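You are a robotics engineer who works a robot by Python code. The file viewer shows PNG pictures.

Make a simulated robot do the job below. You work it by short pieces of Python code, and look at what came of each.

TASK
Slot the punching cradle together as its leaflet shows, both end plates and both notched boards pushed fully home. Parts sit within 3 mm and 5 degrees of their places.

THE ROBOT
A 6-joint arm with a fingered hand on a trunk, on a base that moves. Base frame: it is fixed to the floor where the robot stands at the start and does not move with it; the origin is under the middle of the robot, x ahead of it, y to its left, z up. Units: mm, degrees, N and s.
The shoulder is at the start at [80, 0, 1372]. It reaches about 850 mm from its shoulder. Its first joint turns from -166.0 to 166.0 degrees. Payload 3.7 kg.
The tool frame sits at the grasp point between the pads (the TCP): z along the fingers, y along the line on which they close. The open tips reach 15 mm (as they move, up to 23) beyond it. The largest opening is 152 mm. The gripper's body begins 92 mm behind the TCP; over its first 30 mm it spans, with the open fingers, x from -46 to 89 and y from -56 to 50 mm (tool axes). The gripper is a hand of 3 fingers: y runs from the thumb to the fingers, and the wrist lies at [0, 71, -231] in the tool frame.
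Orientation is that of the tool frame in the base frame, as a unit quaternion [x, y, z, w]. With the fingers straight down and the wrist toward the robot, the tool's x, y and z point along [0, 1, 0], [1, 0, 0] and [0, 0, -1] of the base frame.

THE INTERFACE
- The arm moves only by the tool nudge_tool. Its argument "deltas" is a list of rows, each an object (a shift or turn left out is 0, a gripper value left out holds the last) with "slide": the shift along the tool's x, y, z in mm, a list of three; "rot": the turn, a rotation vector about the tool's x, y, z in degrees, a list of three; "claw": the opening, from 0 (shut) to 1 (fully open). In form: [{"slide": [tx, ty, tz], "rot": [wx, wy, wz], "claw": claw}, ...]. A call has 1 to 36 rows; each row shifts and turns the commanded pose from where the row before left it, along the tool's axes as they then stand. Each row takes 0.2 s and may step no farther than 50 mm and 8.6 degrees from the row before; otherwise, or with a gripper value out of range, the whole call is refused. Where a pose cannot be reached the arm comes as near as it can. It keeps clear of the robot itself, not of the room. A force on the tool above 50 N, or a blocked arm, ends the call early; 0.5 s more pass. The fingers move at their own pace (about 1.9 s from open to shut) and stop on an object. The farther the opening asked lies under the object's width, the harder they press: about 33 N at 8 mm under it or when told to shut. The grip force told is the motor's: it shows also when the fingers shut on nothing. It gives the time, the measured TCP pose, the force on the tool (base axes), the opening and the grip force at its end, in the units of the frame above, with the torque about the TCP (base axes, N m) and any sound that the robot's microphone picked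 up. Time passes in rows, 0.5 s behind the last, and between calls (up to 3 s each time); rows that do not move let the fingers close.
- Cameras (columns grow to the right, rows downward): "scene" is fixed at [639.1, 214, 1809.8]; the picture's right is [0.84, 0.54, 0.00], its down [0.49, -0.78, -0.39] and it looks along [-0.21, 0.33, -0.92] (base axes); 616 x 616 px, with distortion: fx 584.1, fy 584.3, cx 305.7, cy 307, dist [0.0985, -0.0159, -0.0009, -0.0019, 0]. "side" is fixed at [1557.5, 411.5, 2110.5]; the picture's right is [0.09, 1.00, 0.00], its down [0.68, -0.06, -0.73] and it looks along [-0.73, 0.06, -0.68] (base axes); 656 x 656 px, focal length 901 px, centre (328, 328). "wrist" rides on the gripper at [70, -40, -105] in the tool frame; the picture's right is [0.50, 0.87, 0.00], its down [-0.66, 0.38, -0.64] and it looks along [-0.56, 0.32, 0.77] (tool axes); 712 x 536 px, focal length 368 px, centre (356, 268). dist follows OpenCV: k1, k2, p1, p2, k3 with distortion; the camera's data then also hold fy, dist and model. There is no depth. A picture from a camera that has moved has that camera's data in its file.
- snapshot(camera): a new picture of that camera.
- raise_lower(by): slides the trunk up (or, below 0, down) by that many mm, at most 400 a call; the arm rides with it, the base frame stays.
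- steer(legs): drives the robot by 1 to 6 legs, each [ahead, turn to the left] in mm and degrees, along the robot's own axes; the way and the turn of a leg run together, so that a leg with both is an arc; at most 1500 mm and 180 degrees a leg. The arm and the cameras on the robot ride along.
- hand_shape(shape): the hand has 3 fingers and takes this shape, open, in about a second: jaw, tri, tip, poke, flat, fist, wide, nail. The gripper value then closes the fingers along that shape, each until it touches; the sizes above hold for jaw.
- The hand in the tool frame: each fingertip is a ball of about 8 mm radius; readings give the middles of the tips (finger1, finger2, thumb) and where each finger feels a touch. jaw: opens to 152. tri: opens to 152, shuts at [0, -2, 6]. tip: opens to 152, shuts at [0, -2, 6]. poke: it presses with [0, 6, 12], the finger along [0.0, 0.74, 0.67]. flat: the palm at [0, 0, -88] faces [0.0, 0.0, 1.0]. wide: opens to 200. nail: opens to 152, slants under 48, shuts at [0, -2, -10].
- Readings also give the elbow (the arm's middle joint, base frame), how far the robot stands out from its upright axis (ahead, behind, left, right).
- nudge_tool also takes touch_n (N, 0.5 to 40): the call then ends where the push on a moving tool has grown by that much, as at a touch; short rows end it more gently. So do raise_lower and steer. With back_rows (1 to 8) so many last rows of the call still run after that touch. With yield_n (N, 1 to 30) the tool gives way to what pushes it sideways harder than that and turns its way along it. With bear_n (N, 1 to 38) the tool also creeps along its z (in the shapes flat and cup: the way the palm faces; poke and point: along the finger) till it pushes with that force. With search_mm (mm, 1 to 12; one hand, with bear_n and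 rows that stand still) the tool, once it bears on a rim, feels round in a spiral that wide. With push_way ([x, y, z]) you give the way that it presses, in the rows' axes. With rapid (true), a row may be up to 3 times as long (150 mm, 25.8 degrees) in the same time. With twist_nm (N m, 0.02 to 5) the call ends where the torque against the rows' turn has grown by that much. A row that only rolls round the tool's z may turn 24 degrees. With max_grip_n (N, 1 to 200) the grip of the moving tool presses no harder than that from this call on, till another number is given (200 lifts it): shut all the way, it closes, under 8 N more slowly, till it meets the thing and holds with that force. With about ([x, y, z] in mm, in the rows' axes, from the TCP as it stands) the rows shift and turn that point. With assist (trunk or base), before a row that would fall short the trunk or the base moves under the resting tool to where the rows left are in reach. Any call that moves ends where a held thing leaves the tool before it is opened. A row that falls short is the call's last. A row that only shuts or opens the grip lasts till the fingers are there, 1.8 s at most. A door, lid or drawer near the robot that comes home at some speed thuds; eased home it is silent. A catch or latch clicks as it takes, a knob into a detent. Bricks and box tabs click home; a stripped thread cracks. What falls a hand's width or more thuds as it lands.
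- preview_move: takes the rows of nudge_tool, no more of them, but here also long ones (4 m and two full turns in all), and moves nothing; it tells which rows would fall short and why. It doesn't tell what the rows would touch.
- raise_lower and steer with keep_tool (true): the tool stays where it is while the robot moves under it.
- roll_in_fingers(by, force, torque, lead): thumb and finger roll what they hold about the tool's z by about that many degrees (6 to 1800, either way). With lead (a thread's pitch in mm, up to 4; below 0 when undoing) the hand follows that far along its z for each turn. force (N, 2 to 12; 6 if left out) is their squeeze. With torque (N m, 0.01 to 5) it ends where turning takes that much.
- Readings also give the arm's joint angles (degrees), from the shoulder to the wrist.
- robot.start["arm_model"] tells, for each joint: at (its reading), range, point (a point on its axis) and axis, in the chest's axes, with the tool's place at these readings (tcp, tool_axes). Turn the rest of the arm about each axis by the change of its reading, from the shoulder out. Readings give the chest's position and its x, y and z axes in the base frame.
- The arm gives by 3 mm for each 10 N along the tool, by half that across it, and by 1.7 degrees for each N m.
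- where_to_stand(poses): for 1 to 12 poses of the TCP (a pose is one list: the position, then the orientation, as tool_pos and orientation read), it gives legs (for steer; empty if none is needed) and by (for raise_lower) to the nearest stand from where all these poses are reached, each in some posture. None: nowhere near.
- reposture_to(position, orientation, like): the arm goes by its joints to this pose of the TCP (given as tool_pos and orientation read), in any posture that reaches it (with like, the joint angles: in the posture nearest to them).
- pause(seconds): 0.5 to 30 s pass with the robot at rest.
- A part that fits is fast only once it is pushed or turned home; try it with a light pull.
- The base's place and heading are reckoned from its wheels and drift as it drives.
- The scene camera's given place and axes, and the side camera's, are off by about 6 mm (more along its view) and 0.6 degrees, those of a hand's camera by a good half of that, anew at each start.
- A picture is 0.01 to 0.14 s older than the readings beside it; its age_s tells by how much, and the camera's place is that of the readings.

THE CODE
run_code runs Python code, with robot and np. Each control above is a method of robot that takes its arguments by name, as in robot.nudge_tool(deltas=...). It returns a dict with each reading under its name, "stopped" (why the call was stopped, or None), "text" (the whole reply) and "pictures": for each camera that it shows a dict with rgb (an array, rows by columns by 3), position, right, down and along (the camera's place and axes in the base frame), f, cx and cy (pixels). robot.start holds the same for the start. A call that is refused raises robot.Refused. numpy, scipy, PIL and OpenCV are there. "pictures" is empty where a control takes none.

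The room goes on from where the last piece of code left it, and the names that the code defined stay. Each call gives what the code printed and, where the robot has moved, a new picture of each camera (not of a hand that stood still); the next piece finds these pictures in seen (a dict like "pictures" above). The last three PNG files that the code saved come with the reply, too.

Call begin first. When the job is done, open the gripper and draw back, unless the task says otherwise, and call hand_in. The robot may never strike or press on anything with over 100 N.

Request:
begin()

```text
The code runs in /workdir/runs/start0.
clock: 0.0
tool_pos: [8.4, 498.2, 1029.5]
orientation: [0.707, 0.707, 0.0, 0.0]
wrist_force: [0.9, 0.1, -0.3]
ft_torque: [0.01, 0.02, 0.02]
opening: 151.8
grip_force: 0.0
shape: jaw
fingertips: [[72.9, 42.3, 6.2], [-73.7, 41.8, 5.7], [0.4, -84.2, 6.3]]
joint angles: [-90.1, 43.4, 0.0, 79.1, 44.8, -114.3, 112.4]
elbow: [81.1, 259.6, 1149.3]
trunk travel left (down, up): [-732.0, 108.0]
robot x, y, heading: [1.0, -3.0, -0.0]
stands out: [268.0, 268.0, 595.0, 304.0]
chest position: [0.3, -0.4, 1370.7]
chest axes: [[1.0, 0.0, 0.0], [0.0, 1.0, -0.0002], [0.0, 0.0002, 1.0]]
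at 0 s; pictures: scene, wrist, side
```

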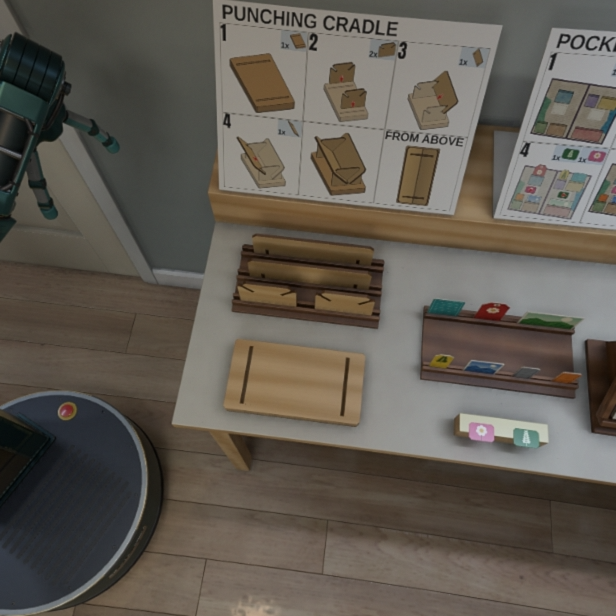

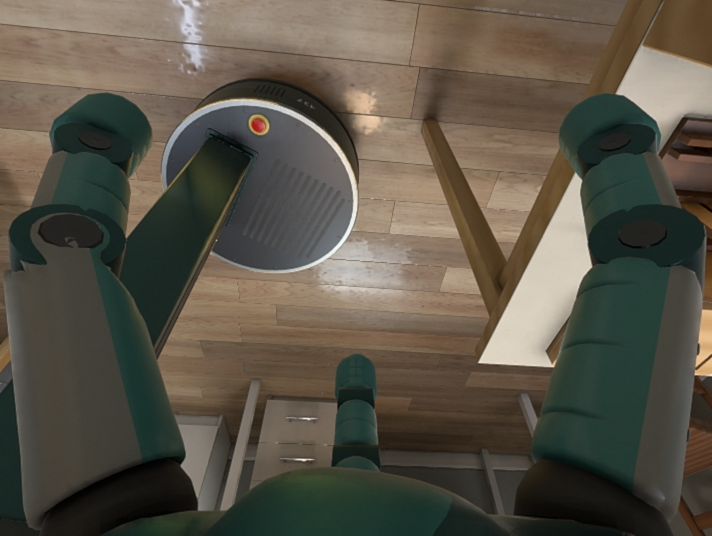

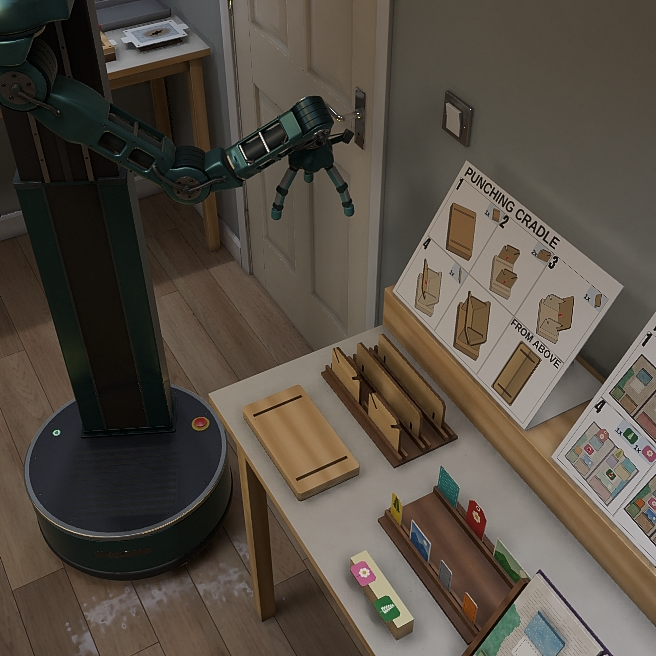

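```python
import numpy as np, cv2
from PIL import Image
print(robot.start.keys())
for k,v in robot.start.items():
    if k not in('pictures','text'): print(k,v)
P=robot.start['pictures']
for c in P:
    print(c,{k:v for k,v in P[c].items() if k!='rgb'})
def crop(img,box,s,name):
    im=Image.fromarray(img).crop(box)
    im=im.resize((int(im.width*s),int(im.height*s)),Image.LANCZOS); im.save(name)
crop(P['scene']['rgb'],(200,0,510,230),4,'a.png')
crop(P['scene']['rgb'],(200,215,410,440),5,'b.png')
crop(P['side']['rgb'],(230,310,470,510),5,'c.png')
```

```text
dict_keys(['stopped', 'text', 'clock', 'tool_pos', 'orientation', 'wrist_force', 'ft_torque', 'opening', 'grip_force', 'shape', 'fingertips', 'joint angles', 'elbow', 'trunk travel left (down, up)', 'robot x, y, heading', 'stands out', 'chest position', 'chest axes', 'pictures', 'arm_model'])
stopped None
clock 0.0
tool_pos [8.4, 498.2, 1029.5]
orientation [0.707, 0.707, 0.0, 0.0]
wrist_force [0.9, 0.1, -0.3]
ft_torque [0.01, 0.02, 0.02]
opening 151.8
grip_force 0.0
shape jaw
fingertips [[72.9, 42.3, 6.2], [-73.7, 41.8, 5.7], [0.4, -84.2, 6.3]]
joint angles [-90.1, 43.4, 0.0, 79.1, 44.8, -114.3, 112.4]
elbow [81.1, 259.6, 1149.3]
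trunk travel left (down, up) [-732.0, 108.0]
robot x, y, heading [1.0, -3.0, -0.0]
stands out [268.0, 268.0, 595.0, 304.0]
chest position [0.3, -0.4, 1370.7]
chest axes [[1.0, 0.0, 0.0], [0.0, 1.0, -0.0002], [0.0, 0.0002, 1.0]]
arm_model {'at': [-90.08, 43.44, 0.0, 79.13, 44.82, -114.31, 112.36], 'range': [[-164.0, 164.0], [-66.0, 124.0], [0.0, 0.0], [2.0, 147.0], [-164.0, 164.0], [-115.0, 55.0], [-172.0, 172.0]], 'point': [[80.1, -0.3, 98.3], [80.0, -0.2, 0.1], [79.9, 70.2, -74.3], [79.7, 259.9, -223.6], [79.5, 349.3, -208.1], [79.3, 499.3, -112.3], [34.3, 499.3, -165.9]], 'axis': [[0.0, 0.0002, -1.0], [1.0, 0.0015, 0.0], [0.0, 0.0, 0.0], [1.0, 0.0015, 0.0], [-0.0012, 0.8426, 0.5385], [0.7087, 0.3806, -0.594], [-0.6424, 0.0002, -0.7663]], 'slides': [False, False, False, False, False, False, False], 'tcp': [8.7, 499.4, -342.9], 'tool_axes': [[-0.0001, 1.0, 0.0003], [1.0, 0.0001, 0.0005], [0.0005, 0.0003, -1.0]]}
scene {'position': array([ 639.1,  214. , 1809.8]), 'right': array([0.8433, 0.5374, 0.    ]), 'down': array([ 0.4947, -0.7762, -0.3909]), 'along': array([-0.2101,  0.3297, -0.9204]), 'f': 584.1, 'cx': 305.7, 'cy': 307.0, 'fy': 584.3, 'dist': array([ 0.0985, -0.0159, -0.0009, -0.0019,  0.    ]), 'model': 'radial', 'age_s': 0.085}
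wrist {'position': array([ -30.7,  570.3, 1132.9]), 'right': array([ 8.667e-01,  4.989e-01, -4.000e-04]), 'down': array([ 0.3821, -0.6631,  0.6437]), 'along': array([ 0.3209, -0.5581, -0.7652]), 'f': 368.0, 'cx': 356.0, 'cy': 268.0, 'age_s': 0.046}
side {'position': array([1557.5,  411.5, 2110.5]), 'right': array([0.0851, 0.9964, 0.    ]), 'down': array([ 0.6813, -0.0582, -0.7297]), 'along': array([-0.7271,  0.0621, -0.6838]), 'f': 901.2, 'cx': 328.0, 'cy': 328.0, 'age_s': 0.073}
at 0 s; pictures: a.png, b.png, c.png
```

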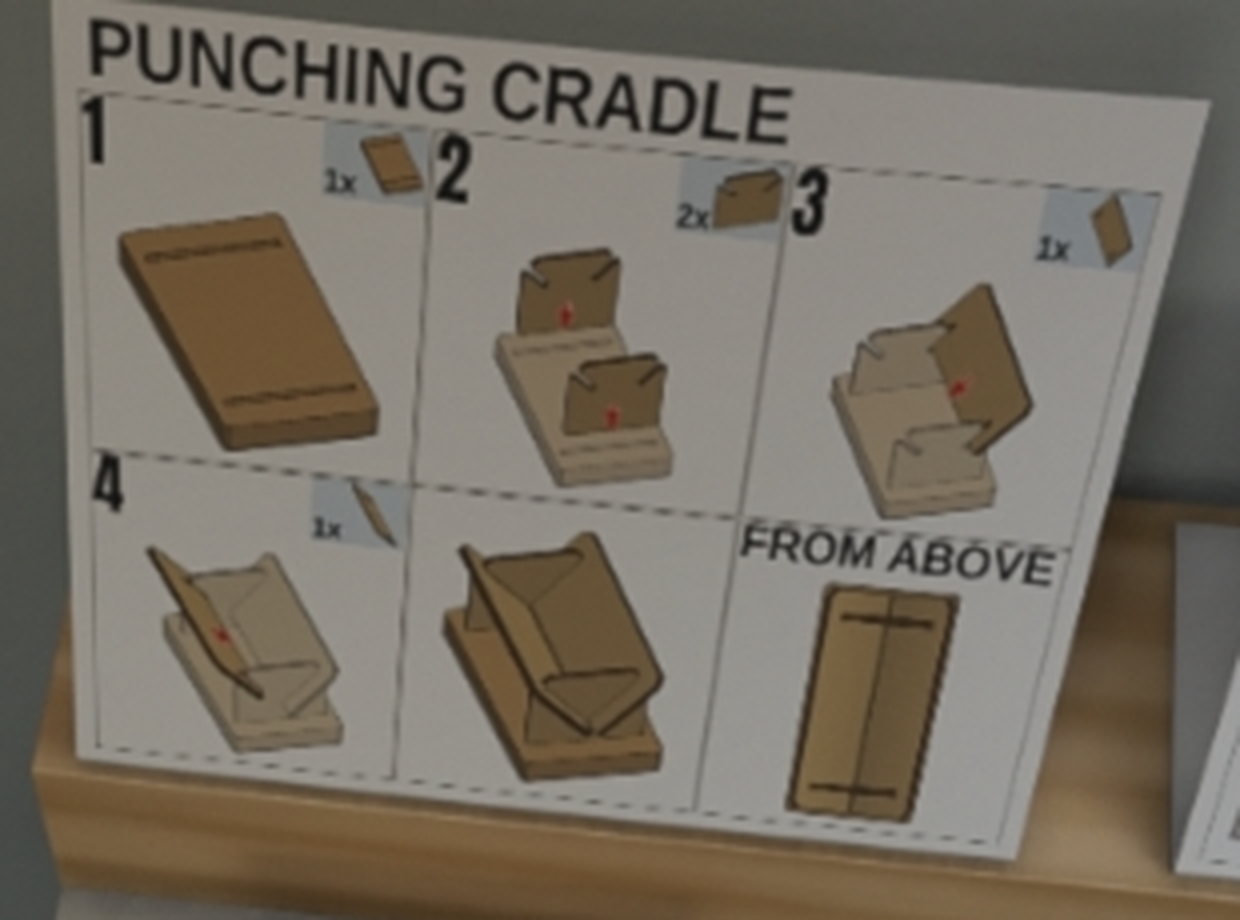

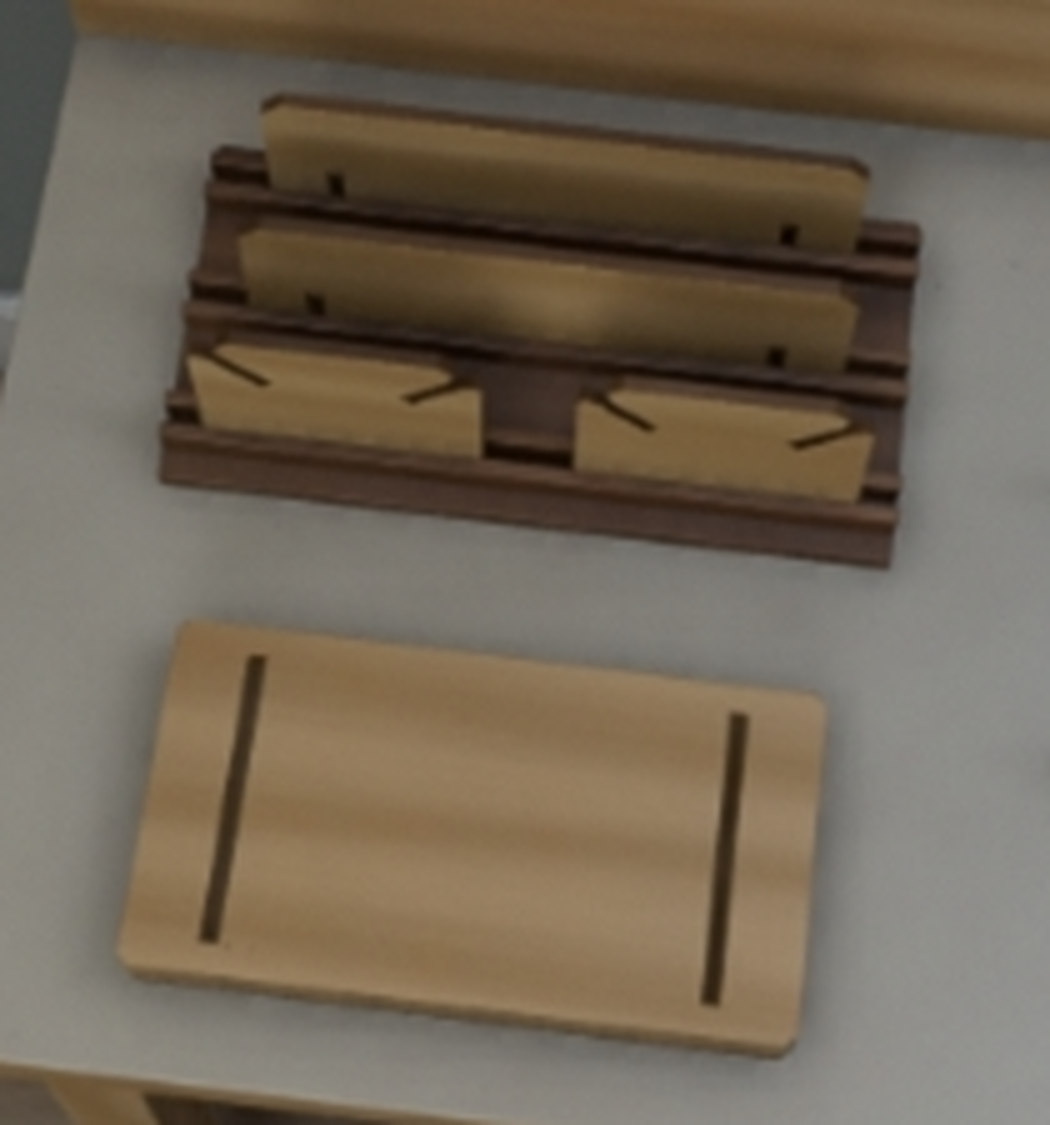

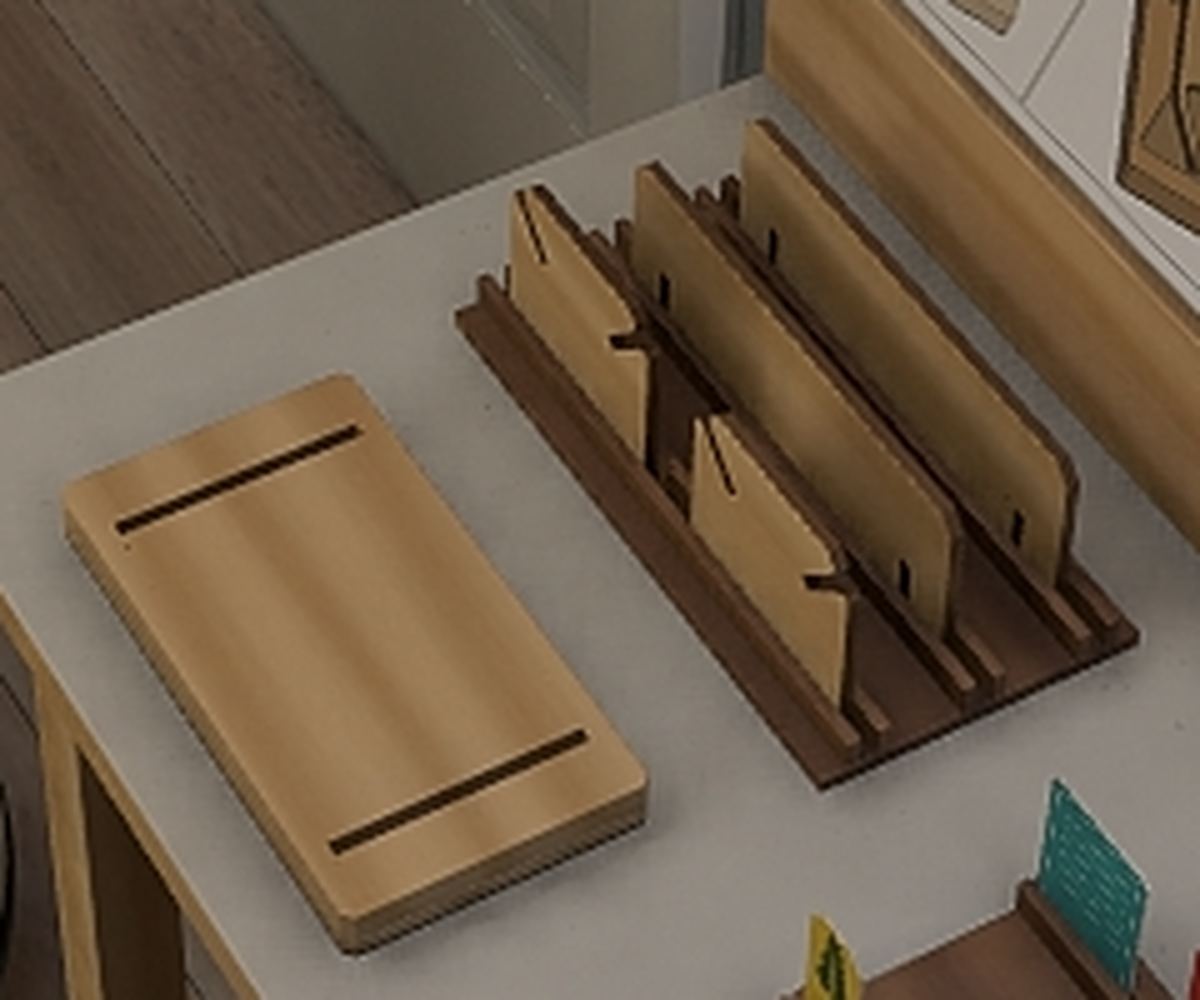

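```python
from scipy.spatial.transform import Rotation as Rot
from scipy.optimize import least_squares
np.set_printoptions(precision=2,suppress=True,linewidth=150)
def camR(c): return np.array([c['right'],c['down'],c['along']],float)
def ray(c,uv):
    u,v=uv
    if c.get('dist') is not None:
        K=np.array([[c['f'],0,c['cx']],[0,c.get('fy',c['f']),c['cy']],[0,0,1.]])
        x,y=cv2.undistortPoints(np.array([[[u,v]]],float),K,np.array(c['dist'],float))[0,0]
    else: x,y=(u-c['cx'])/c['f'],(v-c['cy'])/c['f']
    d=camR(c).T@np.array([x,y,1.]); return np.array(c['position'],float),d/np.linalg.norm(d)
def proj(c,X):
    X=np.atleast_2d(np.array(X,float))
    q=(X-np.array(c['position']))@camR(c).T
    x=q[:,0]/q[:,2];y=q[:,1]/q[:,2]
    if c.get('dist') is not None:
        k1,k2,p1,p2,k3=c['dist'];r2=x*x+y*y
        g=1+k1*r2+k2*r2**2+k3*r2**3
        x,y=x*g+2*p1*x*y+p2*(r2+2*x*x),y*g+p1*(r2+2*y*y)+2*p2*x*y
    return np.stack([c['f']*x+c['cx'],c.get('fy',c['f'])*y+c['cy']],1)
def tri(obs):
    A=np.zeros((3,3));b=np.zeros(3);rs=[ray(c,uv) for c,uv in obs]
    for o,d in rs:
        M=np.eye(3)-np.outer(d,d);A+=M;b+=M@o
    X=np.linalg.solve(A,b)
    return X,[round(float(np.linalg.norm(np.cross(X-o,d))),1) for o,d in rs]
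def onz(c,uv,z):
    o,d=ray(c,uv);return o+d*(z-o[2])/d[2]
S0=P['scene'];D0=P['side']
sb=lambda x,y:(200+x/5-.5,215+y/5-.5)
sc=lambda x,y:(230+x/5-.5,310+y/5-.5)
pts={'slotL_far':((257,657),(358,430)),'slotL_near':((208,942),(119,528)),'slotR_far':((739,714),(585,735)),'slotR_near':((710,1004),(333,850)),
'rack_fl':((160,480),(455,318)),'rack_fr':((890,566),(822,785)),
'p1_slotL':((268,383),(545,262)),'p1_slotR':((406,400),(612,342)),'p2_slotL':((653,429),(733,493)),'p2_slotR':((793,446),(806,583)),
'b1_nL':((315,295),(665,275)),'b1_nR':((777,348),(904,562)),'b2_nL':((335,174),(773,230)),'b2_nR':((790,226),(1018,512)),
'b1_topL':((258,228),(650,165)),'b2_topL':((280,100),(757,122)),'b2_topR':((855,163),(1065,455)),
}
W={}
for k,(a,b) in pts.items():
    X,e=tri([(S0,sb(*a)),(D0,sc(*b))]);W[k]=X;print(k,X,e)
```

```text
slotL_far [368.22 457.25 814.11] [3.7, 3.7]
slotL_near [414.06 362.81 817.84] [4.2, 4.2]
slotR_far [526.06 530.93 814.99] [2.9, 2.9]
slotR_near [571.15 436.12 816.6 ] [2.9, 2.9]
rack_fl [291.56 500.93 793.4 ] [4.0, 4.0]
rack_fr [541.45 616.82 795.67] [3.0, 3.0]
p1_slotL [323.53 534.69 855.22] [3.3, 3.3]
p1_slotR [368.82 556.08 855.07] [3.6, 3.6]
p2_slotL [449.81 593.27 855.54] [3.0, 3.0]
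p2_slotR [495.3  614.48 855.22] [3.0, 3.0]
b1_nL [308.41 583.84 827.72] [4.0, 4.0]
b1_nR [466.12 656.57 828.91] [3.2, 3.2]
b2_nL [285.72 630.58 826.61] [3.8, 3.8]
b2_nR [443.96 703.68 827.43] [3.1, 3.1]
b1_topL [290.73 578.69 871.92] [4.2, 4.2]
b2_topL [267.87 625.5  870.98] [2.7, 2.7]
b2_topR [460.33 714.4  876.16] [3.2, 3.2]
at 0 s; pictures: none, as the robot has not moved
```

```python
AM=robot.start['arm_model']
def fk(q,chest=np.array([0.3,-0.4,1370.7]),CA=np.eye(3),full=False):
    R=np.eye(3);t=np.zeros(3);pts=[]
    for i in range(7):
        a=np.array(AM['axis'][i]);p=np.array(AM['point'][i])
        pts.append(R@p+t)
        if np.linalg.norm(a)<.5: continue
        Ri=Rot.from_rotvec(a/np.linalg.norm(a)*np.radians(q[i]-AM['at'][i])).as_matrix()
        t=R@(p-Ri@p)+t;R=R@Ri
    p=CA@(R@np.array(AM['tcp'])+t)+chest; Rt=CA@R@np.array(AM['tool_axes']).T
    if full: return p,Rt,np.array(pts)@CA.T+chest
    return p,Rt
print(fk(robot.start['joint angles'],full=True))
# table features
for k,(a,b) in {'corner':((173,424),(209,391)),'back corner':((215,223),(383,325)),'leaflet TL':((211,-2),(466,161)),'leaflet TR':((502,26),(623,287)),'leaflet BL':((219,190),(393,292)),'leaflet BR':((454,215),(528,429))}.items():
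    print(k,*tri([(S0,a),(D0,b)]))
u0=W['slotR_far']+W['slotR_near']-W['slotL_far']-W['slotL_near'];print(np.degrees(np.arctan2(u0[1],u0[0])),np.linalg.norm(u0)/2)
print(robot.start['text'])
import inspect
print([m for m in dir(robot) if not m.startswith('_')])
```

```text
(array([   8.88,  498.66, 1027.31]), array([[ 0.,  1.,  0.],
       [ 1., -0., -0.],
       [-0.,  0., -1.]]), array([[  80.4 ,   -0.7 , 1469.  ],
       [  80.3 ,   -0.6 , 1370.8 ],
       [  80.18,   69.75, 1296.35],
       [  79.91,  259.34, 1146.92],
       [  79.68,  348.76, 1162.31],
       [  79.43,  498.88, 1257.93],
       [  34.44,  498.82, 1204.32]]))
corner [334.32 275.09 806.89] [6.2, 6.2]
back corner [144.69 647.32 776.65] [5.8, 5.8]
leaflet TL [  92.78  803.88 1152.85] [1.4, 1.4]
leaflet TR [ 492.54  980.91 1159.73] [1.8, 1.8]
leaflet BL [161.88 662.58 885.64] [4.4, 4.4]
leaflet BR [557.17 846.04 893.04] [5.7, 5.7]
25.02017226486815 173.76434391055432
clock: 0.0
tool_pos: [8.4, 498.2, 1029.5]
orientation: [0.707, 0.707, 0.0, 0.0]
wrist_force: [0.9, 0.1, -0.3]
ft_torque: [0.01, 0.02, 0.02]
opening: 151.8
grip_force: 0.0
shape: jaw
fingertips: [[72.9, 42.3, 6.2], [-73.7, 41.8, 5.7], [0.4, -84.2, 6.3]]
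joint angles: [-90.1, 43.4, 0.0, 79.1, 44.8, -114.3, 112.4]
elbow: [81.1, 259.6, 1149.3]
trunk travel left (down, up): [-732.0, 108.0]
robot x, y, heading: [1.0, -3.0, -0.0]
stands out: [268.0, 268.0, 595.0, 304.0]
chest position: [0.3, -0.4, 1370.7]
chest axes: [[1.0, 0.0, 0.0], [0.0, 1.0, -0.0002], [0.0, 0.0002, 1.0]]
['Refused', 'start']
at 0 s; pictures: none, as the robot has not moved
```

```python
ang=np.radians(25.0)
U=np.array([np.cos(ang),np.sin(ang),0]);V=np.array([-np.sin(ang),np.cos(ang),0]);Z=np.array([0,0,1.])
O=np.array([470,447,0.])
def Wp(u,v,z): return O+u*U+v*V+z*Z
def toW(X): 
    X=np.array(X,float)-O; return np.stack([X@U,X@V,X@Z],-1)
def Rm(y,z):
    z=np.array(z,float);z/=np.linalg.norm(z);y=np.array(y,float);y=y-z*(y@z);y/=np.linalg.norm(y)
    return np.stack([np.cross(y,z),y,z],1)
idx=[0,1,3,4,5,6]
lo=np.array([AM['range'][i][0] for i in idx]);hi=np.array([AM['range'][i][1] for i in idx])
def q7(x): return np.array([x[0],x[1],0,x[2],x[3],x[4],x[5]])
def ik1(p,R,x0,chest,CA=np.eye(3)):
    def f(x):
        pp,RR=fk(q7(x),chest,CA);return np.r_[(pp-p),200*Rot.from_matrix(RR@R.T).as_rotvec()]
    s=least_squares(f,np.clip(x0,lo+1e-3,hi-1e-3),bounds=(lo,hi),max_nfev=60)
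    return s.x,np.linalg.norm(s.fun)
rng=np.random.default_rng(0)
def ikall(p,R,chest,CA=np.eye(3),n=14):
    out=[]
    for i in range(n):
        x,e=ik1(p,R,rng.uniform(lo,hi),chest,CA)
        if e<1 and not any(np.abs(x-o).max()<2 for o in out): out.append(x)
    return out
s=np.sqrt(.5)
poses={'rack y+v':(Wp(0,190,870),Rm(V,-Z)),'rack y-v':(Wp(0,190,870),Rm(-V,-Z)),
'L y+u':(Wp(-87,0,880),Rm(U,-Z)),'L y-u':(Wp(-87,0,880),Rm(-U,-Z)),'R y+u':(Wp(87,0,880),Rm(U,-Z)),'R y-u':(Wp(87,0,880),Rm(-U,-Z)),
'far y+v':(Wp(0,60,890),Rm(V,-Z-V)),'far y-v':(Wp(0,60,890),Rm(-V,-Z-V)),
'near y+v':(Wp(0,-60,890),Rm(V,-Z+V)),'near y-v':(Wp(0,-60,890),Rm(-V,-Z+V))}
import time;t0=time.time()
for k,(p,R) in poses.items():
    print(k,[np.round(x).astype(int).tolist() for x in ikall(p,R,np.array([0.3,-0.4,1370.7]))])
print(time.time()-t0)
```

```text
rack y+v []
rack y-v []
L y+u []
L y-u [[-57, 28, 75, -21, -69, -146]]
R y+u []
R y-u []
far y+v []
far y-v []
near y+v []
near y-v []
20.1554958820343
at 0 s; pictures: none, as the robot has not moved
```

```python
AX=np.array([AM['axis'][i] for i in idx],float);AX/=np.linalg.norm(AX,axis=1)[:,None]
PT=np.array([AM['point'][i] for i in idx],float);Q0=np.array([AM['at'][i] for i in idx])
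TC=np.array(AM['tcp']);TA=Rot.from_matrix(np.array(AM['tool_axes']).T).as_matrix()
def sk(a): return np.array([[0,-a[2],a[1]],[a[2],0,-a[0]],[-a[1],a[0],0]])
KK=[sk(a) for a in AX];K2=[k@k for k in KK]
def fkb(X):
    n=len(X);R=np.tile(np.eye(3),(n,1,1));t=np.zeros((n,3));ax=[];pt=[]
    for i in range(6):
        th=np.radians(X[:,i]-Q0[i])
        ax.append(R@AX[i]);pt.append(R@PT[i]+t)
        Ri=np.eye(3)+np.sin(th)[:,None,None]*KK[i]+(1-np.cos(th))[:,None,None]*K2[i]
        t=np.einsum('nij,nj->ni',R,PT[i]-Ri@PT[i])+t;R=R@Ri
    return R@TC+t,R@TA,np.stack(ax,1),np.stack(pt,1)
def ikb(p,R,X,it=40):
    X=X.copy()
    for k in range(it):
        pp,RR,ax,pt=fkb(X)
        e=np.concatenate([p-pp,200*Rot.from_matrix(R@RR.transpose(0,2,1)).as_rotvec()],1)
        J=np.concatenate([np.cross(ax,pp[:,None]-pt),200*ax],2).transpose(0,2,1)
        lam=(30 if k<it//2 else 3)**2
        d=np.einsum('nji,nj->ni',J,np.linalg.solve(J@J.transpose(0,2,1)+lam*np.eye(6),e[...,None])[...,0])
        d=np.degrees(d);d*=np.minimum(1,25/(np.abs(d).max(1)+1e-9))[:,None]
        X=np.clip(X+d,lo,hi)
    return X,np.linalg.norm(e,axis=1),np.linalg.svd(J,compute_uv=False)[:,-1]
def Rz(d): return Rot.from_euler('z',d,degrees=True).as_matrix()
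def solve_all(poses,cu,cv,cz,head,n=24):
    ch=Wp(cu,cv,cz);CA=Rz(head)
    ps=np.repeat([CA.T@(p-ch) for p,R in poses.values()],n,0);Rs=np.repeat([CA.T@R for p,R in poses.values()],n,0)
    X,e,sv=ikb(ps,Rs,rng.uniform(lo,hi,(len(ps),6)))
    res={}
    for j,k in enumerate(poses):
        out=[]
        for i in range(j*n,j*n+n):
            if e[i]<1 and not any(np.abs(X[i]-o[0]).max()<2 for o in out): out.append((X[i],sv[i]))
        res[k]=out
    return res
poses['rack2 y+v']=(Wp(0,244,870),Rm(V,-Z));poses['rack2 y-v']=(Wp(0,244,870),Rm(-V,-Z))
for st in [(-490,50,1370,25),(-490,50,1250,25),(0,-400,1370,115),(0,-400,1250,115)]:
    print(st)
    for k,o in solve_all(poses,*st).items(): print('  ',k,[(np.round(x).astype(int).tolist(),int(s)) for x,s in o])
print('wall',toW(onz(S0,(180,287),0)),toW(onz(S0,(60,262),0)),'leg',toW(onz(S0,(245,469),0)),toW(onz(D0,(266,619),0)))
```

```text
(-490, 50, 1370, 25)
   rack y+v [([-27, 29, 71, -39, -115, -75], 83)]
   rack y-v [([-10, 21, 85, 40, -96, 107], 105)]
   L y+u []
   L y-u [([11, -5, 121, 7, -77, 170], 84)]
   R y+u []
   R y-u []
   far y+v []
   far y-v [([-17, 23, 82, -5, -106, 105], 96)]
   near y+v [([29, 30, 69, 4, -102, -118], 79)]
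   near y-v []
   rack2 y+v [([-33, 35, 61, -37, -115, -67], 68)]
   rack2 y-v [([-17, 23, 81, 38, -91, 112], 101)]
(-490, 50, 1250, 25)
   rack y+v []
   rack y-v [([-10, 28, 101, 44, -113, 123], 119)]
   L y+u []
   L y-u []
   R y+u []
   R y-u []
   far y+v []
   far y-v []
   near y+v []
   near y-v []
   rack2 y+v []
   rack2 y-v [([-17, 29, 98, 40, -108, 127], 116)]
(0, -400, 1370, 115)
   rack y+v []
   rack y-v []
   L y+u [([-3, 6, 109, 42, -107, 108], 119)]
   L y-u []
   R y+u []
   R y-u [([3, 6, 109, -42, -107, -108], 119)]
   far y+v []
   far y-v []
   near y+v [([0, -25, 135, 0, -105, 0], 61)]
   near y-v []
   rack2 y+v []
   rack2 y-v []
(0, -400, 1250, 115)
   rack y+v []
   rack y-v []
   L y+u []
   L y-u []
   R y+u []
   R y-u []
   far y+v []
   far y-v []
   near y+v []
   near y-v []
   rack2 y+v []
   rack2 y-v []
wall [-478.46  496.81    0.  ] [-898.5  535.1    0. ] leg [-156.5  -65.8    0. ] [-121.04  -46.66    0.  ]
at 0 s; pictures: none, as the robot has not moved
```

```python
def marg(x): return float(np.min(np.minimum(x-lo,hi-x)))
poses={}
for sg,nm in((1,'+'),(-1,'-')):
    poses['pA'+nm]=(Wp(-71,141,860),Rm(sg*V,-Z));poses['pB'+nm]=(Wp(69,141,860),Rm(sg*V,-Z))
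    poses['b1'+nm]=(Wp(0,192,860),Rm(sg*V,-Z));poses['b2'+nm]=(Wp(0,244,860),Rm(sg*V,-Z));poses['b2up'+nm]=(Wp(0,244,960),Rm(sg*V,-Z))
    poses['L'+nm]=(Wp(-87,0,870),Rm(sg*U,-Z));poses['R'+nm]=(Wp(87,0,870),Rm(sg*U,-Z))
    poses['far'+nm]=(Wp(0,50,885),Rm(sg*V,-Z-V));poses['farU'+nm]=(Wp(0,100,935),Rm(sg*V,-Z-V))
    poses['near'+nm]=(Wp(0,-50,885),Rm(sg*V,-Z+V));poses['nearU'+nm]=(Wp(0,-100,935),Rm(sg*V,-Z+V))
t0=time.time()
print(' '*24,' '.join('%6s'%k for k in poses))
for cu,cv in [(-490,150),(-490,50),(-490,-50),(-470,-150),(-420,-260),(-320,-350),(-200,-390),(-80,-390),(60,-390),(200,-390)]:
  for cz in (1370,1460):
    head=25+np.degrees(np.arctan2(80-cv,0-cu))
    r=solve_all(poses,cu,cv,cz,head,n=10)
    print('%24s'%str((cu,cv,cz,int(head))),' '.join('%6s'%('%d/%d'%max((int(marg(x)),int(s)) for x,s in o) if o else '.') for k,o in r.items()))
print(time.time()-t0)
```

```text
pA+    pB+    b1+    b2+  b2up+     L+     R+   far+  farU+  near+ nearU+    pA-    pB-    b1-    b2-  b2up-     L-     R-   far-  farU-  near- nearU-
   (-490, 150, 1370, 16)  2/119  16/68   4/96      .      .      .      .   9/56   2/67  21/51  18/44  3/119  16/69 12/104 17/104  2/117  18/92  11/97  9/101      .      .      .
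   (-490, 150, 1460, 16) 17/102      .  21/66  20/53   0/90      .      .      .    9/0      .      . 18/103      .  28/78  32/78 15/106  25/76  18/63  29/77  17/90      .      .
    (-490, 50, 1370, 28)      .  13/54   1/81   1/66      .      .      .   0/35      .  13/79   7/79 11/118  22/73 20/103 25/100 10/114   3/83      .   9/96  0/100      .      .
    (-490, 50, 1460, 28)  11/93      .  20/42      .   0/70      .      .      .      .  36/41  27/49 26/104  20/14  36/77  41/70 23/102   6/66   2/71  29/70  19/79      .      .
   (-490, -50, 1370, 39)      .   14/4   3/52  13/10      .      .      .      .      .  10/93   2/95 20/115  30/66  29/95  34/86 18/104      .      .  12/83   5/84   0/19      .
   (-490, -50, 1460, 39)   9/71      .      .      .   9/22      .      .      .      .  30/64  20/74  36/99      .  46/62  39/44  33/89   0/65      .  34/49  25/57      .      .
  (-470, -150, 1370, 51)      .      .      .      .      .      .      .      .      .  7/104      . 29/111  38/58  37/85  45/68  27/92  15/87  8/100  16/68  11/64   5/58      .
  (-470, -150, 1460, 51)  12/39      .      .      .      .      .      .      .      .  27/81  16/92  45/92      .  37/41      .  43/72  22/71  13/71  19/11  25/19      .   10/8
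  (-420, -260, 1370, 63)      .      .      .      .      .      .      .      .      .  5/114      . 37/106  44/52  44/71  35/38  34/74  30/98 22/102  23/45  23/30  16/81   8/92
  (-420, -260, 1460, 63)      .      .      .      .      .      .      .      .      .  25/96 13/107  48/82      .      .      .  39/44  43/84  31/74      .      .  19/41  10/64
  (-320, -350, 1370, 78)   2/13      .      .      .      .      .      .      .      .  4/112      . 22/101  42/68  31/72  25/22  23/68      . 35/107  23/37      .  29/89 18/101
  (-320, -350, 1460, 78)      .      .      .      .      .   0/91      .      .      . 23/100 12/106  31/75      .      .      .  31/32  36/98  46/84      .      .  31/71  20/87
  (-200, -390, 1370, 91)   0/12      .      .      .      .      .      .      .      .   5/92      .   6/98  26/92  16/86  17/47  11/80  9/118 27/113  11/52   9/27  37/76  25/85
  (-200, -390, 1460, 91)      .      .      .      .      .  7/103   6/52      .      .  25/85  14/82  11/72  38/51  27/35      .  16/53 23/107  43/96      .      .  43/73  26/82
  (-80, -390, 1370, 105)      .    7/3      .      .      .  2/121      .      .      .   9/67   0/53      .  12/99   1/96   1/75      .      . 17/115   0/72      .  30/40  17/40
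  (-80, -390, 1460, 105)      .      .      .      .      . 16/110   3/91      .      .  29/63  18/50      .   0/73   5/64      .      . 12/110 32/103   0/24      .  36/38  24/39
   (60, -390, 1370, 122)   0/15      .      .      .      . 15/115      .      .      .  10/65      .  10/98      .      .      .      .      .  3/120      .      .  28/32  16/30
   (60, -390, 1460, 122)      .      .      .      .      . 30/104 10/109      .      .  29/60  17/46  16/73      .   2/65      .      .   4/95 18/109      .      .   5/30  24/30
  (200, -390, 1370, 138)      .   0/11      .      .      . 27/113  9/118      .      .   5/92      .  27/91      .  16/86  17/47  11/80      .      .  11/52   9/27  37/76      .
  (200, -390, 1460, 138)      .      .      .      .      .  43/96      .      .      .  25/85  14/82  39/50  11/72   7/35      .  16/53   7/52  7/103      .      .  43/73  26/82
3.496105432510376
at 0 s; pictures: none, as the robot has not moved
```

```python
last=dict(robot.start)
def upd(r):
    global last
    last=r;return r
def cur(): return np.array(last['tool_pos'],float),Rot.from_quat(last['orientation']).as_matrix()
def WM(): return np.stack([U,V,Z],0)
def show(r=None,extra=()):
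    r=r or last
    p=np.array(r['tool_pos']);R=Rot.from_quat(r['orientation']).as_matrix()
    print('t',r['clock'],'uvz',toW(p),'y',np.round(WM()@R[:,1],3).tolist(),'z',np.round(WM()@R[:,2],3).tolist(),'F',WM()@np.array(r['wrist_force']),'T',WM()@np.array(r['ft_torque']),'open',r['opening'],'grip',r['grip_force'],'q',r['joint angles'],'stop',r['stopped'])
    known={'stopped','text','clock','tool_pos','orientation','wrist_force','ft_torque','opening','grip_force','shape','fingertips','joint angles','elbow','trunk travel left (down, up)','robot x, y, heading','stands out','chest position','chest axes','pictures','arm_model'}
    for k in r:
        if k not in known or k in extra: print('   ',k,':',r[k])
def rows_path(p0,R0,path,claw=None):
    rows=[]
    for p,R in path:
        d={'slide':(R0.T@(p-p0)).tolist(),'rot':np.degrees(Rot.from_matrix(R0.T@R).as_rotvec()).tolist()}
        if claw is not None: d['claw']=claw
        rows.append(d);p0,R0=p,R
    return rows
def interp(p0,R0,p1,R1,step=25,rstep=5):
    rv=Rot.from_matrix(R0.T@R1).as_rotvec()
    n=int(max(1,np.ceil(np.linalg.norm(p1-p0)/step),np.ceil(np.degrees(np.linalg.norm(rv))/rstep)))
    return [(p0+(p1-p0)*i/n,R0@Rot.from_rotvec(rv*i/n).as_matrix()) for i in range(1,n+1)]
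def go(p1,R1=None,claw=None,step=25,rstep=5,preview=False,quiet=False,**kw):
    p0,R0=cur()
    if R1 is None: R1=R0
    rows=rows_path(p0,R0,interp(p0,R0,np.array(p1,float),R1,step,rstep),claw)
    if preview: 
        r=robot.preview_move(deltas=rows);print(r['text']);return r
    for i in range(0,len(rows),36):
        r=upd(robot.nudge_tool(deltas=rows[i:i+36],**kw))
        if r['stopped']: break
    if not quiet: show()
    return r
p0,R0=cur();sh=np.array([80,0,0.])
path=[(sh+Rz(-a)@(p0-sh)+Z*a/90*60,Rz(-a)@R0) for a in np.linspace(0,90,25)[1:]]
rows=rows_path(p0,R0,path)
print(robot.preview_move(deltas=rows)['text'])
r=upd(robot.nudge_tool(deltas=rows));print(r['text']);print(path[-1]);show()
```

```text
would fall short: row 7, 10, 12, 14, 16, 19, 22, 23 (row 7: joint 5 at its end (1 is at the shoulder); short by 34.0 mm and 4.0 degrees; the last pose is in reach with the trunk moved by 50.0 mm; with assist the robot looks for a place from which the rows are in reach)
fingertips at the last pose, as now bent (base frame): [[651.0, 31.0, 1083.0], [505.0, 31.0, 1083.0], [578.0, 157.0, 1083.0]]
clock: 1.8
tool_pos: [202.0, 492.8, 1041.9]
orientation: [0.831, 0.557, -0.002, -0.003]
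wrist_force: [-0.5, -0.8, 0.8]
ft_torque: [-0.02, 0.0, 0.0]
opening: 151.8
grip_force: 0.0
shape: jaw
fingertips: [[72.9, 42.3, 6.2], [-73.7, 41.8, 5.7], [0.4, -84.2, 6.3]]
joint angles: [-67.7, 44.9, 0.0, 79.3, 45.8, -115.2, 113.8]
elbow: [184.1, 246.2, 1155.9]
out of reach, approached as far as the arm can: row 7 (row 7: joint 5 at its end (1 is at the shoulder); short by 34.0 mm and 4.0 degrees)
joints allow a turn about the tool's z of: [70.0, 0.0]
trunk travel left (down, up): [-732.0, 108.0]
robot x, y, heading: [1.0, -3.0, -0.0]
stands out: [324.0, 268.0, 601.0, 304.0]
chest position: [0.2, -0.4, 1370.7]
chest axes: [[1.0, 0.0, 0.0001], [0.0, 1.0, -0.0002], [-0.0001, 0.0002, 1.0]]
(array([ 578.2,   71.6, 1089.5]), array([[ 1.,  0.,  0.],
       [ 0., -1.,  0.],
       [ 0.,  0., -1.]]))
t 1.8 uvz [-223.53  154.77 1041.9 ] y [0.678, -0.735, -0.007] z [-0.005, 0.005, -1.0] F [-0.79 -0.51  0.8 ] T [-0.02  0.01  0.  ] open 151.8 grip 0.0 q [-67.7, 44.9, 0.0, 79.3, 45.8, -115.2, 113.8] stop None
    out of reach, approached as far as the arm can : row 7 (row 7: joint 5 at its end (1 is at the shoulder); short by 34.0 mm and 4.0 degrees)
    joints allow a turn about the tool's z of : [70.0, 0.0]
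at 2 s; pictures: scene, wrist, side
```

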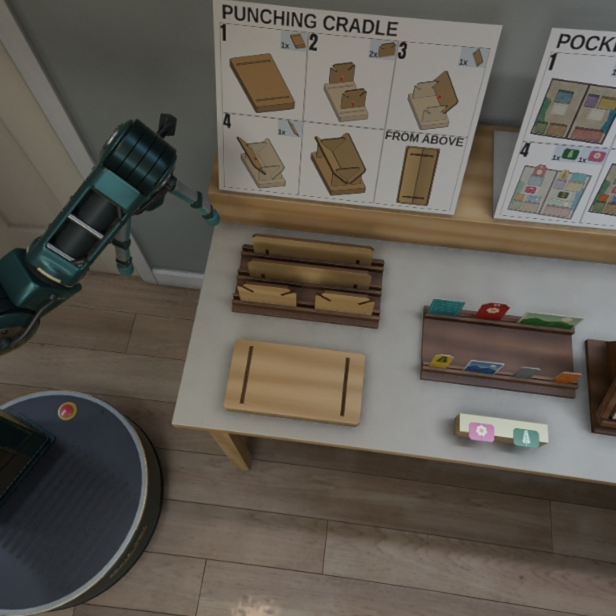

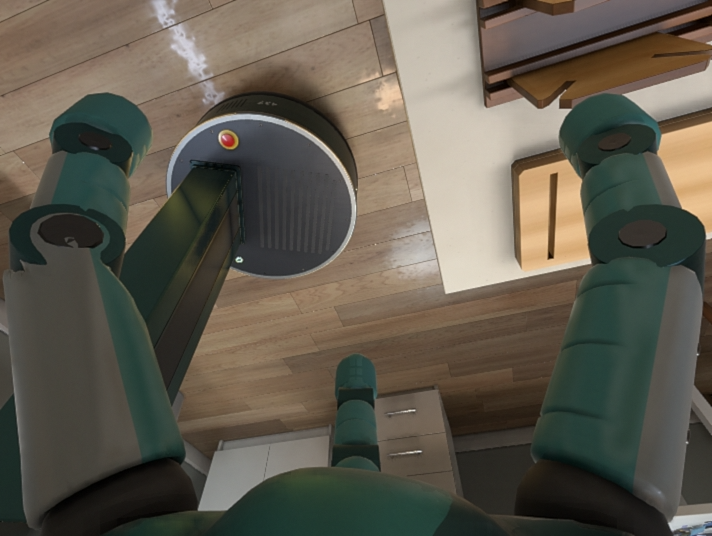

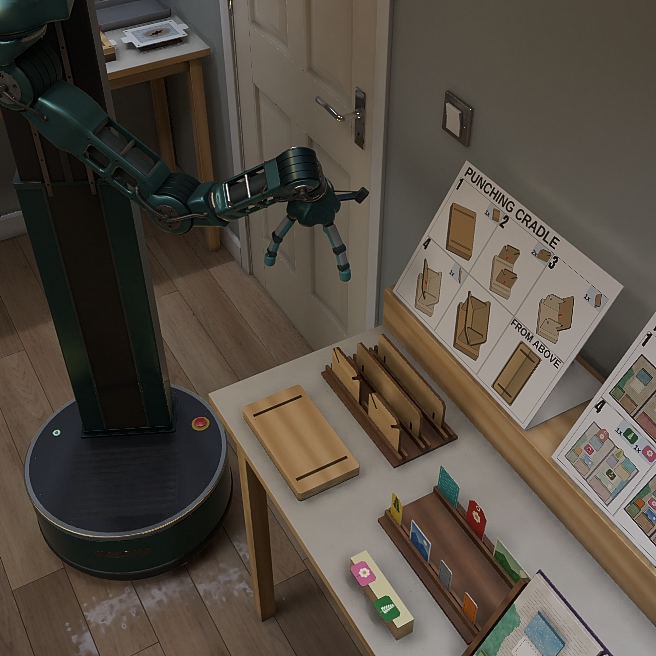

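```python
r=upd(robot.raise_lower(by=40));show()
p0,R0=cur()
path=[(sh+Rz(-a)@(p0-sh)-Z*a/68*15,Rz(-a*1.4)@R0) for a in np.linspace(0,68,21)[1:]]
rows=rows_path(p0,R0,path)
t=robot.preview_move(deltas=rows)['text'];print(t)
if 'would fall short' not in t:
    r=upd(robot.nudge_tool(deltas=rows));print(r['text']);print(path[-1]);show()
```

```text
t 2.9 uvz [-222.64  153.14 1081.1 ] y [0.671, -0.741, -0.006] z [-0.003, 0.006, -1.0] F [-0.12 -0.5   0.7 ] T [ 0.04 -0.02  0.02] open 151.8 grip 0.0 q [-67.8, 44.8, 0.0, 79.5, 45.5, -115.0, 114.1] stop None
every row is in reach
fingertips at the last pose, as now bent (base frame): [[628.0, 0.0, 1064.0], [499.0, 68.0, 1063.0], [623.0, 145.0, 1064.0]]
clock: 7.5
tool_pos: [582.5, 70.0, 1068.9]
orientation: [0.971, -0.24, 0.005, -0.004]
wrist_force: [-0.4, -0.3, -0.5]
ft_torque: [-0.01, 0.01, 0.0]
opening: 151.8
grip_force: 0.0
shape: jaw
fingertips: [[72.9, 42.3, 6.2], [-73.7, 41.8, 5.7], [0.4, -84.2, 6.3]]
joint angles: [-0.8, 38.4, 0.0, 89.7, 35.6, -102.6, 134.4]
elbow: [318.3, 4.4, 1167.3]
joints allow a turn about the tool's z of: [40.0, -30.0]
trunk travel left (down, up): [-772.0, 68.0]
robot x, y, heading: [1.0, -3.0, -0.0]
stands out: [691.0, 268.0, 304.0, 304.0]
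chest position: [0.0, 0.9, 1411.3]
chest axes: [[1.0, 0.0, -0.0001], [0.0, 1.0, -0.0001], [0.0001, 0.0001, 1.0]]
(array([ 582.16,   69.69, 1066.1 ]), array([[ 0.88, -0.47,  0.  ],
       [-0.47, -0.88,  0.  ],
       [ 0.  , -0.01, -1.  ]]))
t 7.5 uvz [ -57.37 -389.22 1068.9 ] y [-0.796, -0.605, -0.01] z [0.013, -0.0, -1.0] F [-0.49 -0.1  -0.5 ] T [-0.    0.01  0.  ] open 151.8 grip 0.0 q [-0.8, 38.4, 0.0, 89.7, 35.6, -102.6, 134.4] stop None
    joints allow a turn about the tool's z of : [40.0, -30.0]
at 7 s; pictures: scene, wrist, side
```

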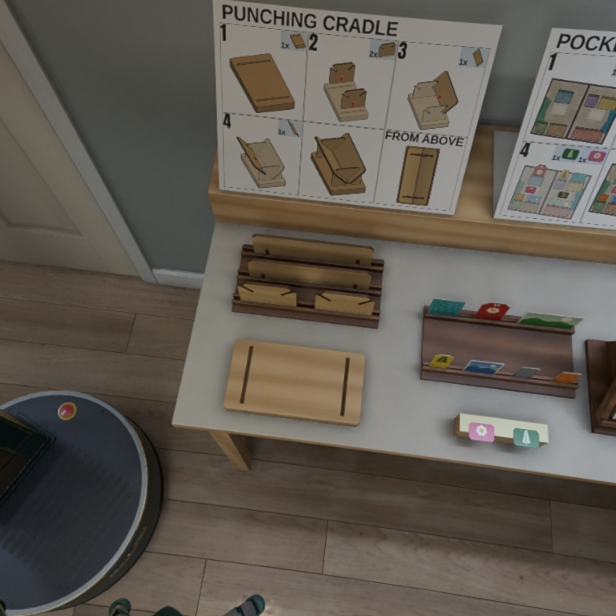

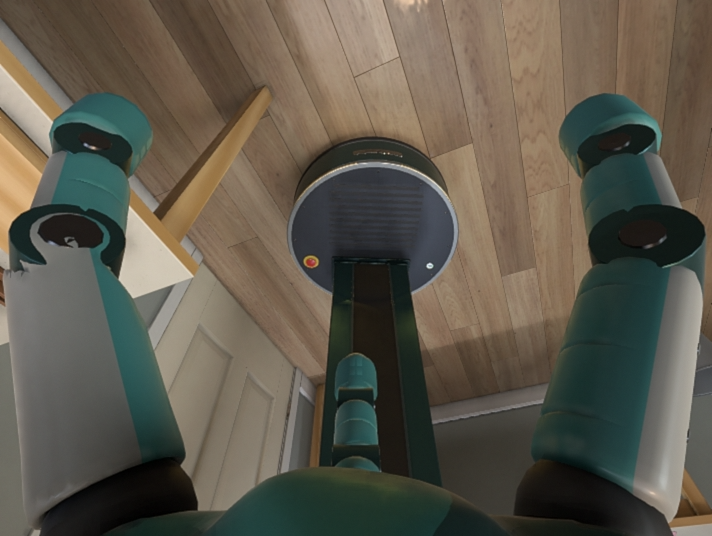

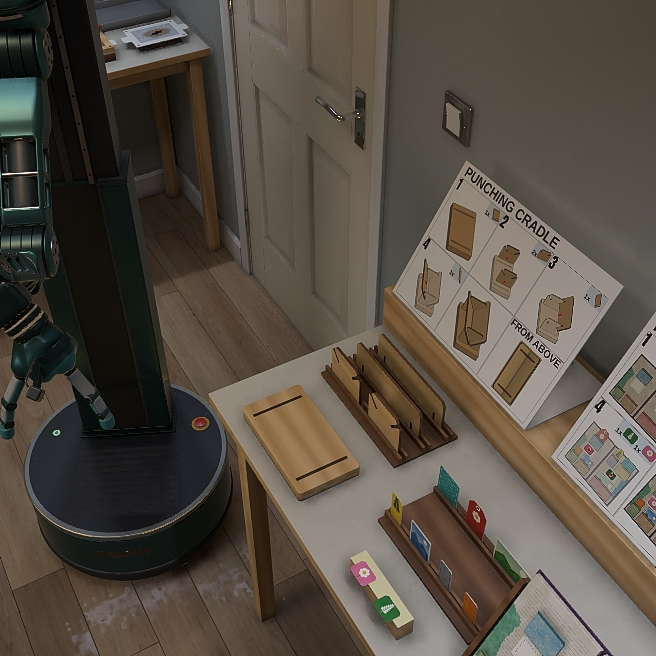

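```python
tgt=Wp(-415,-245,0);d=tgt[:2]-np.array([1,-3]);a=np.degrees(np.arctan2(d[1],d[0]));print(tgt,a,np.linalg.norm(d))
r=upd(robot.steer(legs=[[0,float(a)],[float(np.linalg.norm(d)),0],[0,float(60-a)]]));print(r['text']);show()
```

```text
[197.42  49.57   0.  ] 14.982697813673585 203.33637812536364
clock: 12.2
tool_pos: [432.0, 595.0, 1070.0]
orientation: [0.96, 0.28, 0.002, -0.003]
wrist_force: [-0.1, 0.4, 0.0]
ft_torque: [0.05, 0.04, -0.02]
opening: 151.8
grip_force: 0.0
shape: jaw
fingertips: [[72.9, 42.3, 6.2], [-73.7, 41.8, 5.7], [0.4, -84.2, 6.3]]
joint angles: [-0.9, 38.6, 0.0, 89.3, 35.5, -102.7, 134.4]
elbow: [358.8, 334.0, 1167.1]
trunk travel left (down, up): [-772.0, 68.0]
robot x, y, heading: [203.3, 56.9, 60.1]
stands out: [692.0, 268.0, 304.0, 304.0]
chest position: [202.1, 54.6, 1411.2]
chest axes: [[0.498, 0.8672, -0.0002], [-0.8672, 0.498, 0.0004], [0.0005, -0.0001, 1.0]]
t 12.2 uvz [  28.11  150.19 1070.  ] y [0.131, -0.991, -0.005] z [0.005, 0.005, -1.0] F [0.08 0.4  0.  ] T [ 0.06  0.02 -0.02] open 151.8 grip 0.0 q [-0.9, 38.6, 0.0, 89.3, 35.5, -102.7, 134.4] stop None
at 12 s; pictures: scene, wrist, side
```

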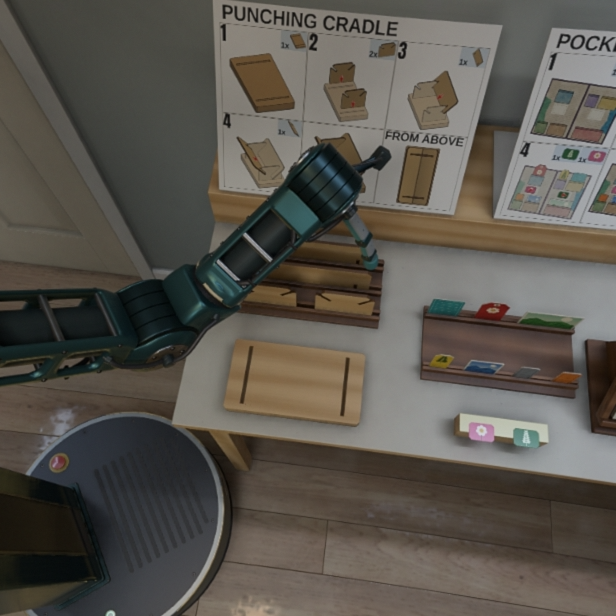

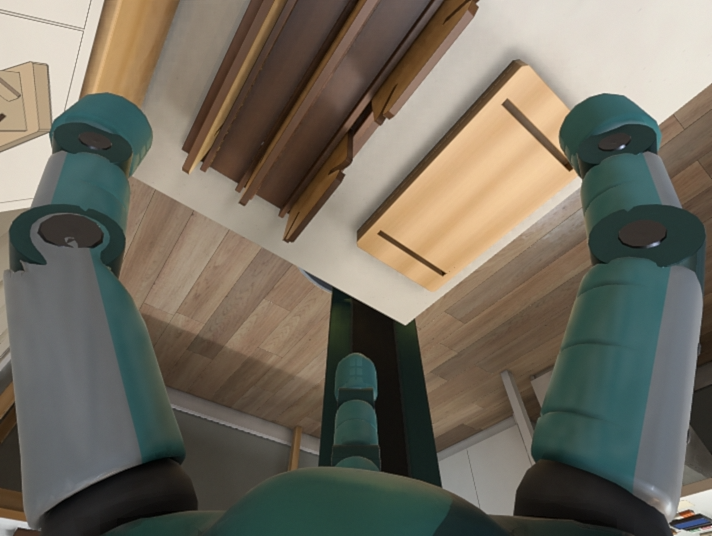

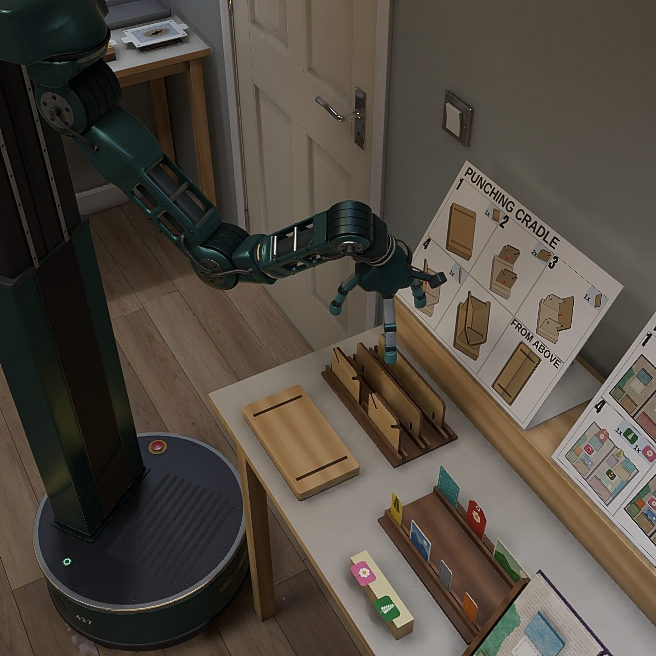

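```python
import os
os.makedirs('img',exist_ok=True)
SN={}
def snap(name,cam='wrist'):
    r=robot.snapshot(camera=cam);c=dict(r['pictures'][cam])
    if 'tool_pos' in r: upd({**last,**{k:v for k,v in r.items() if k!='pictures'}})
    c['tp'],c['tR']=cur();c['q']=last['joint angles'];c['tips']=last['fingertips'];SN[name]=c
    cv2.imwrite('img/%s.jpg'%name,c['rgb'][...,::-1],[1,98]);return c
def yawR(a,tu=0,tv=0):
    # a=0: y=-V ; a=90: y=-U ; tu: tilt about U (deg, + leans fingers toward +V), tv about V
    return Rot.from_rotvec(U*np.radians(tu)).as_matrix()@Rot.from_rotvec(V*np.radians(tv)).as_matrix()@Rz(-a)@Rm(-V,-Z)
def ok(p,R):
    p0,R0=cur();rows=rows_path(p0,R0,interp(p0,R0,np.array(p,float),R,40,8))
    t=robot.preview_move(deltas=rows[:36])['text']
    if 'every row is in reach' not in t: print(t);return False
    return True
def sgo(p,R,**k):
    if ok(p,R): return go(p,R,**k)
print(WM()@yawR(90)[:,1],WM()@yawR(0,45)[:,2])
sgo(Wp(70,60,930),yawR(0));r=robot.snapshot(camera='wrist');print(r.keys());snap('v1')
sgo(Wp(60,200,940),yawR(0));snap('v2')
sgo(Wp(-10,30,930),yawR(0));snap('v3')
for i,n in enumerate(['v1','v2','v3']): crop(SN[n]['rgb'],(0,0,712,536),1.8,'abc'[i]+'.png')
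```

```text
[-1. -0.  0.] [-0.    0.71 -0.71]
t 14.7 uvz [ 67.16  60.26 930.1 ] y [-0.001, -1.0, 0.003] z [-0.003, -0.003, -1.0] F [-0.12 -0.5  -0.1 ] T [0.02 0.   0.04] open 151.8 grip 0.1 q [10.6, 27.9, 0.0, 77.1, 35.8, -86.8, 118.5] stop None
    joints allow a turn about the tool's z of : [50.0, -70.0]
dict_keys(['stopped', 'text', 'taken', 'pictures'])
t 16.4 uvz [ 61.28 203.35 939.5 ] y [-0.001, -1.0, 0.0] z [0.0, 0.0, -1.0] F [-0.12  1.16  0.2 ] T [ 0.02  0.   -0.01] open 151.8 grip 0.1 q [-3.9, 42.6, 0.0, 52.2, 32.1, -70.0, 124.6] stop None
    joints allow a turn about the tool's z of : [40.0, -30.0]
t 19.0 uvz [ -9.52  25.73 929.8 ] y [-0.003, -1.0, -0.005] z [0.003, 0.005, -1.0] F [0.69 0.78 0.5 ] T [ 0.04 -0.01  0.  ] open 151.8 grip 0.0 q [10.7, 13.2, 0.0, 100.5, 36.1, -93.4, 123.3] stop None
    joints allow a turn about the tool's z of : [50.0, -40.0]
at 19 s; pictures: scene, wrist, side, a.png, b.png, c.png
```

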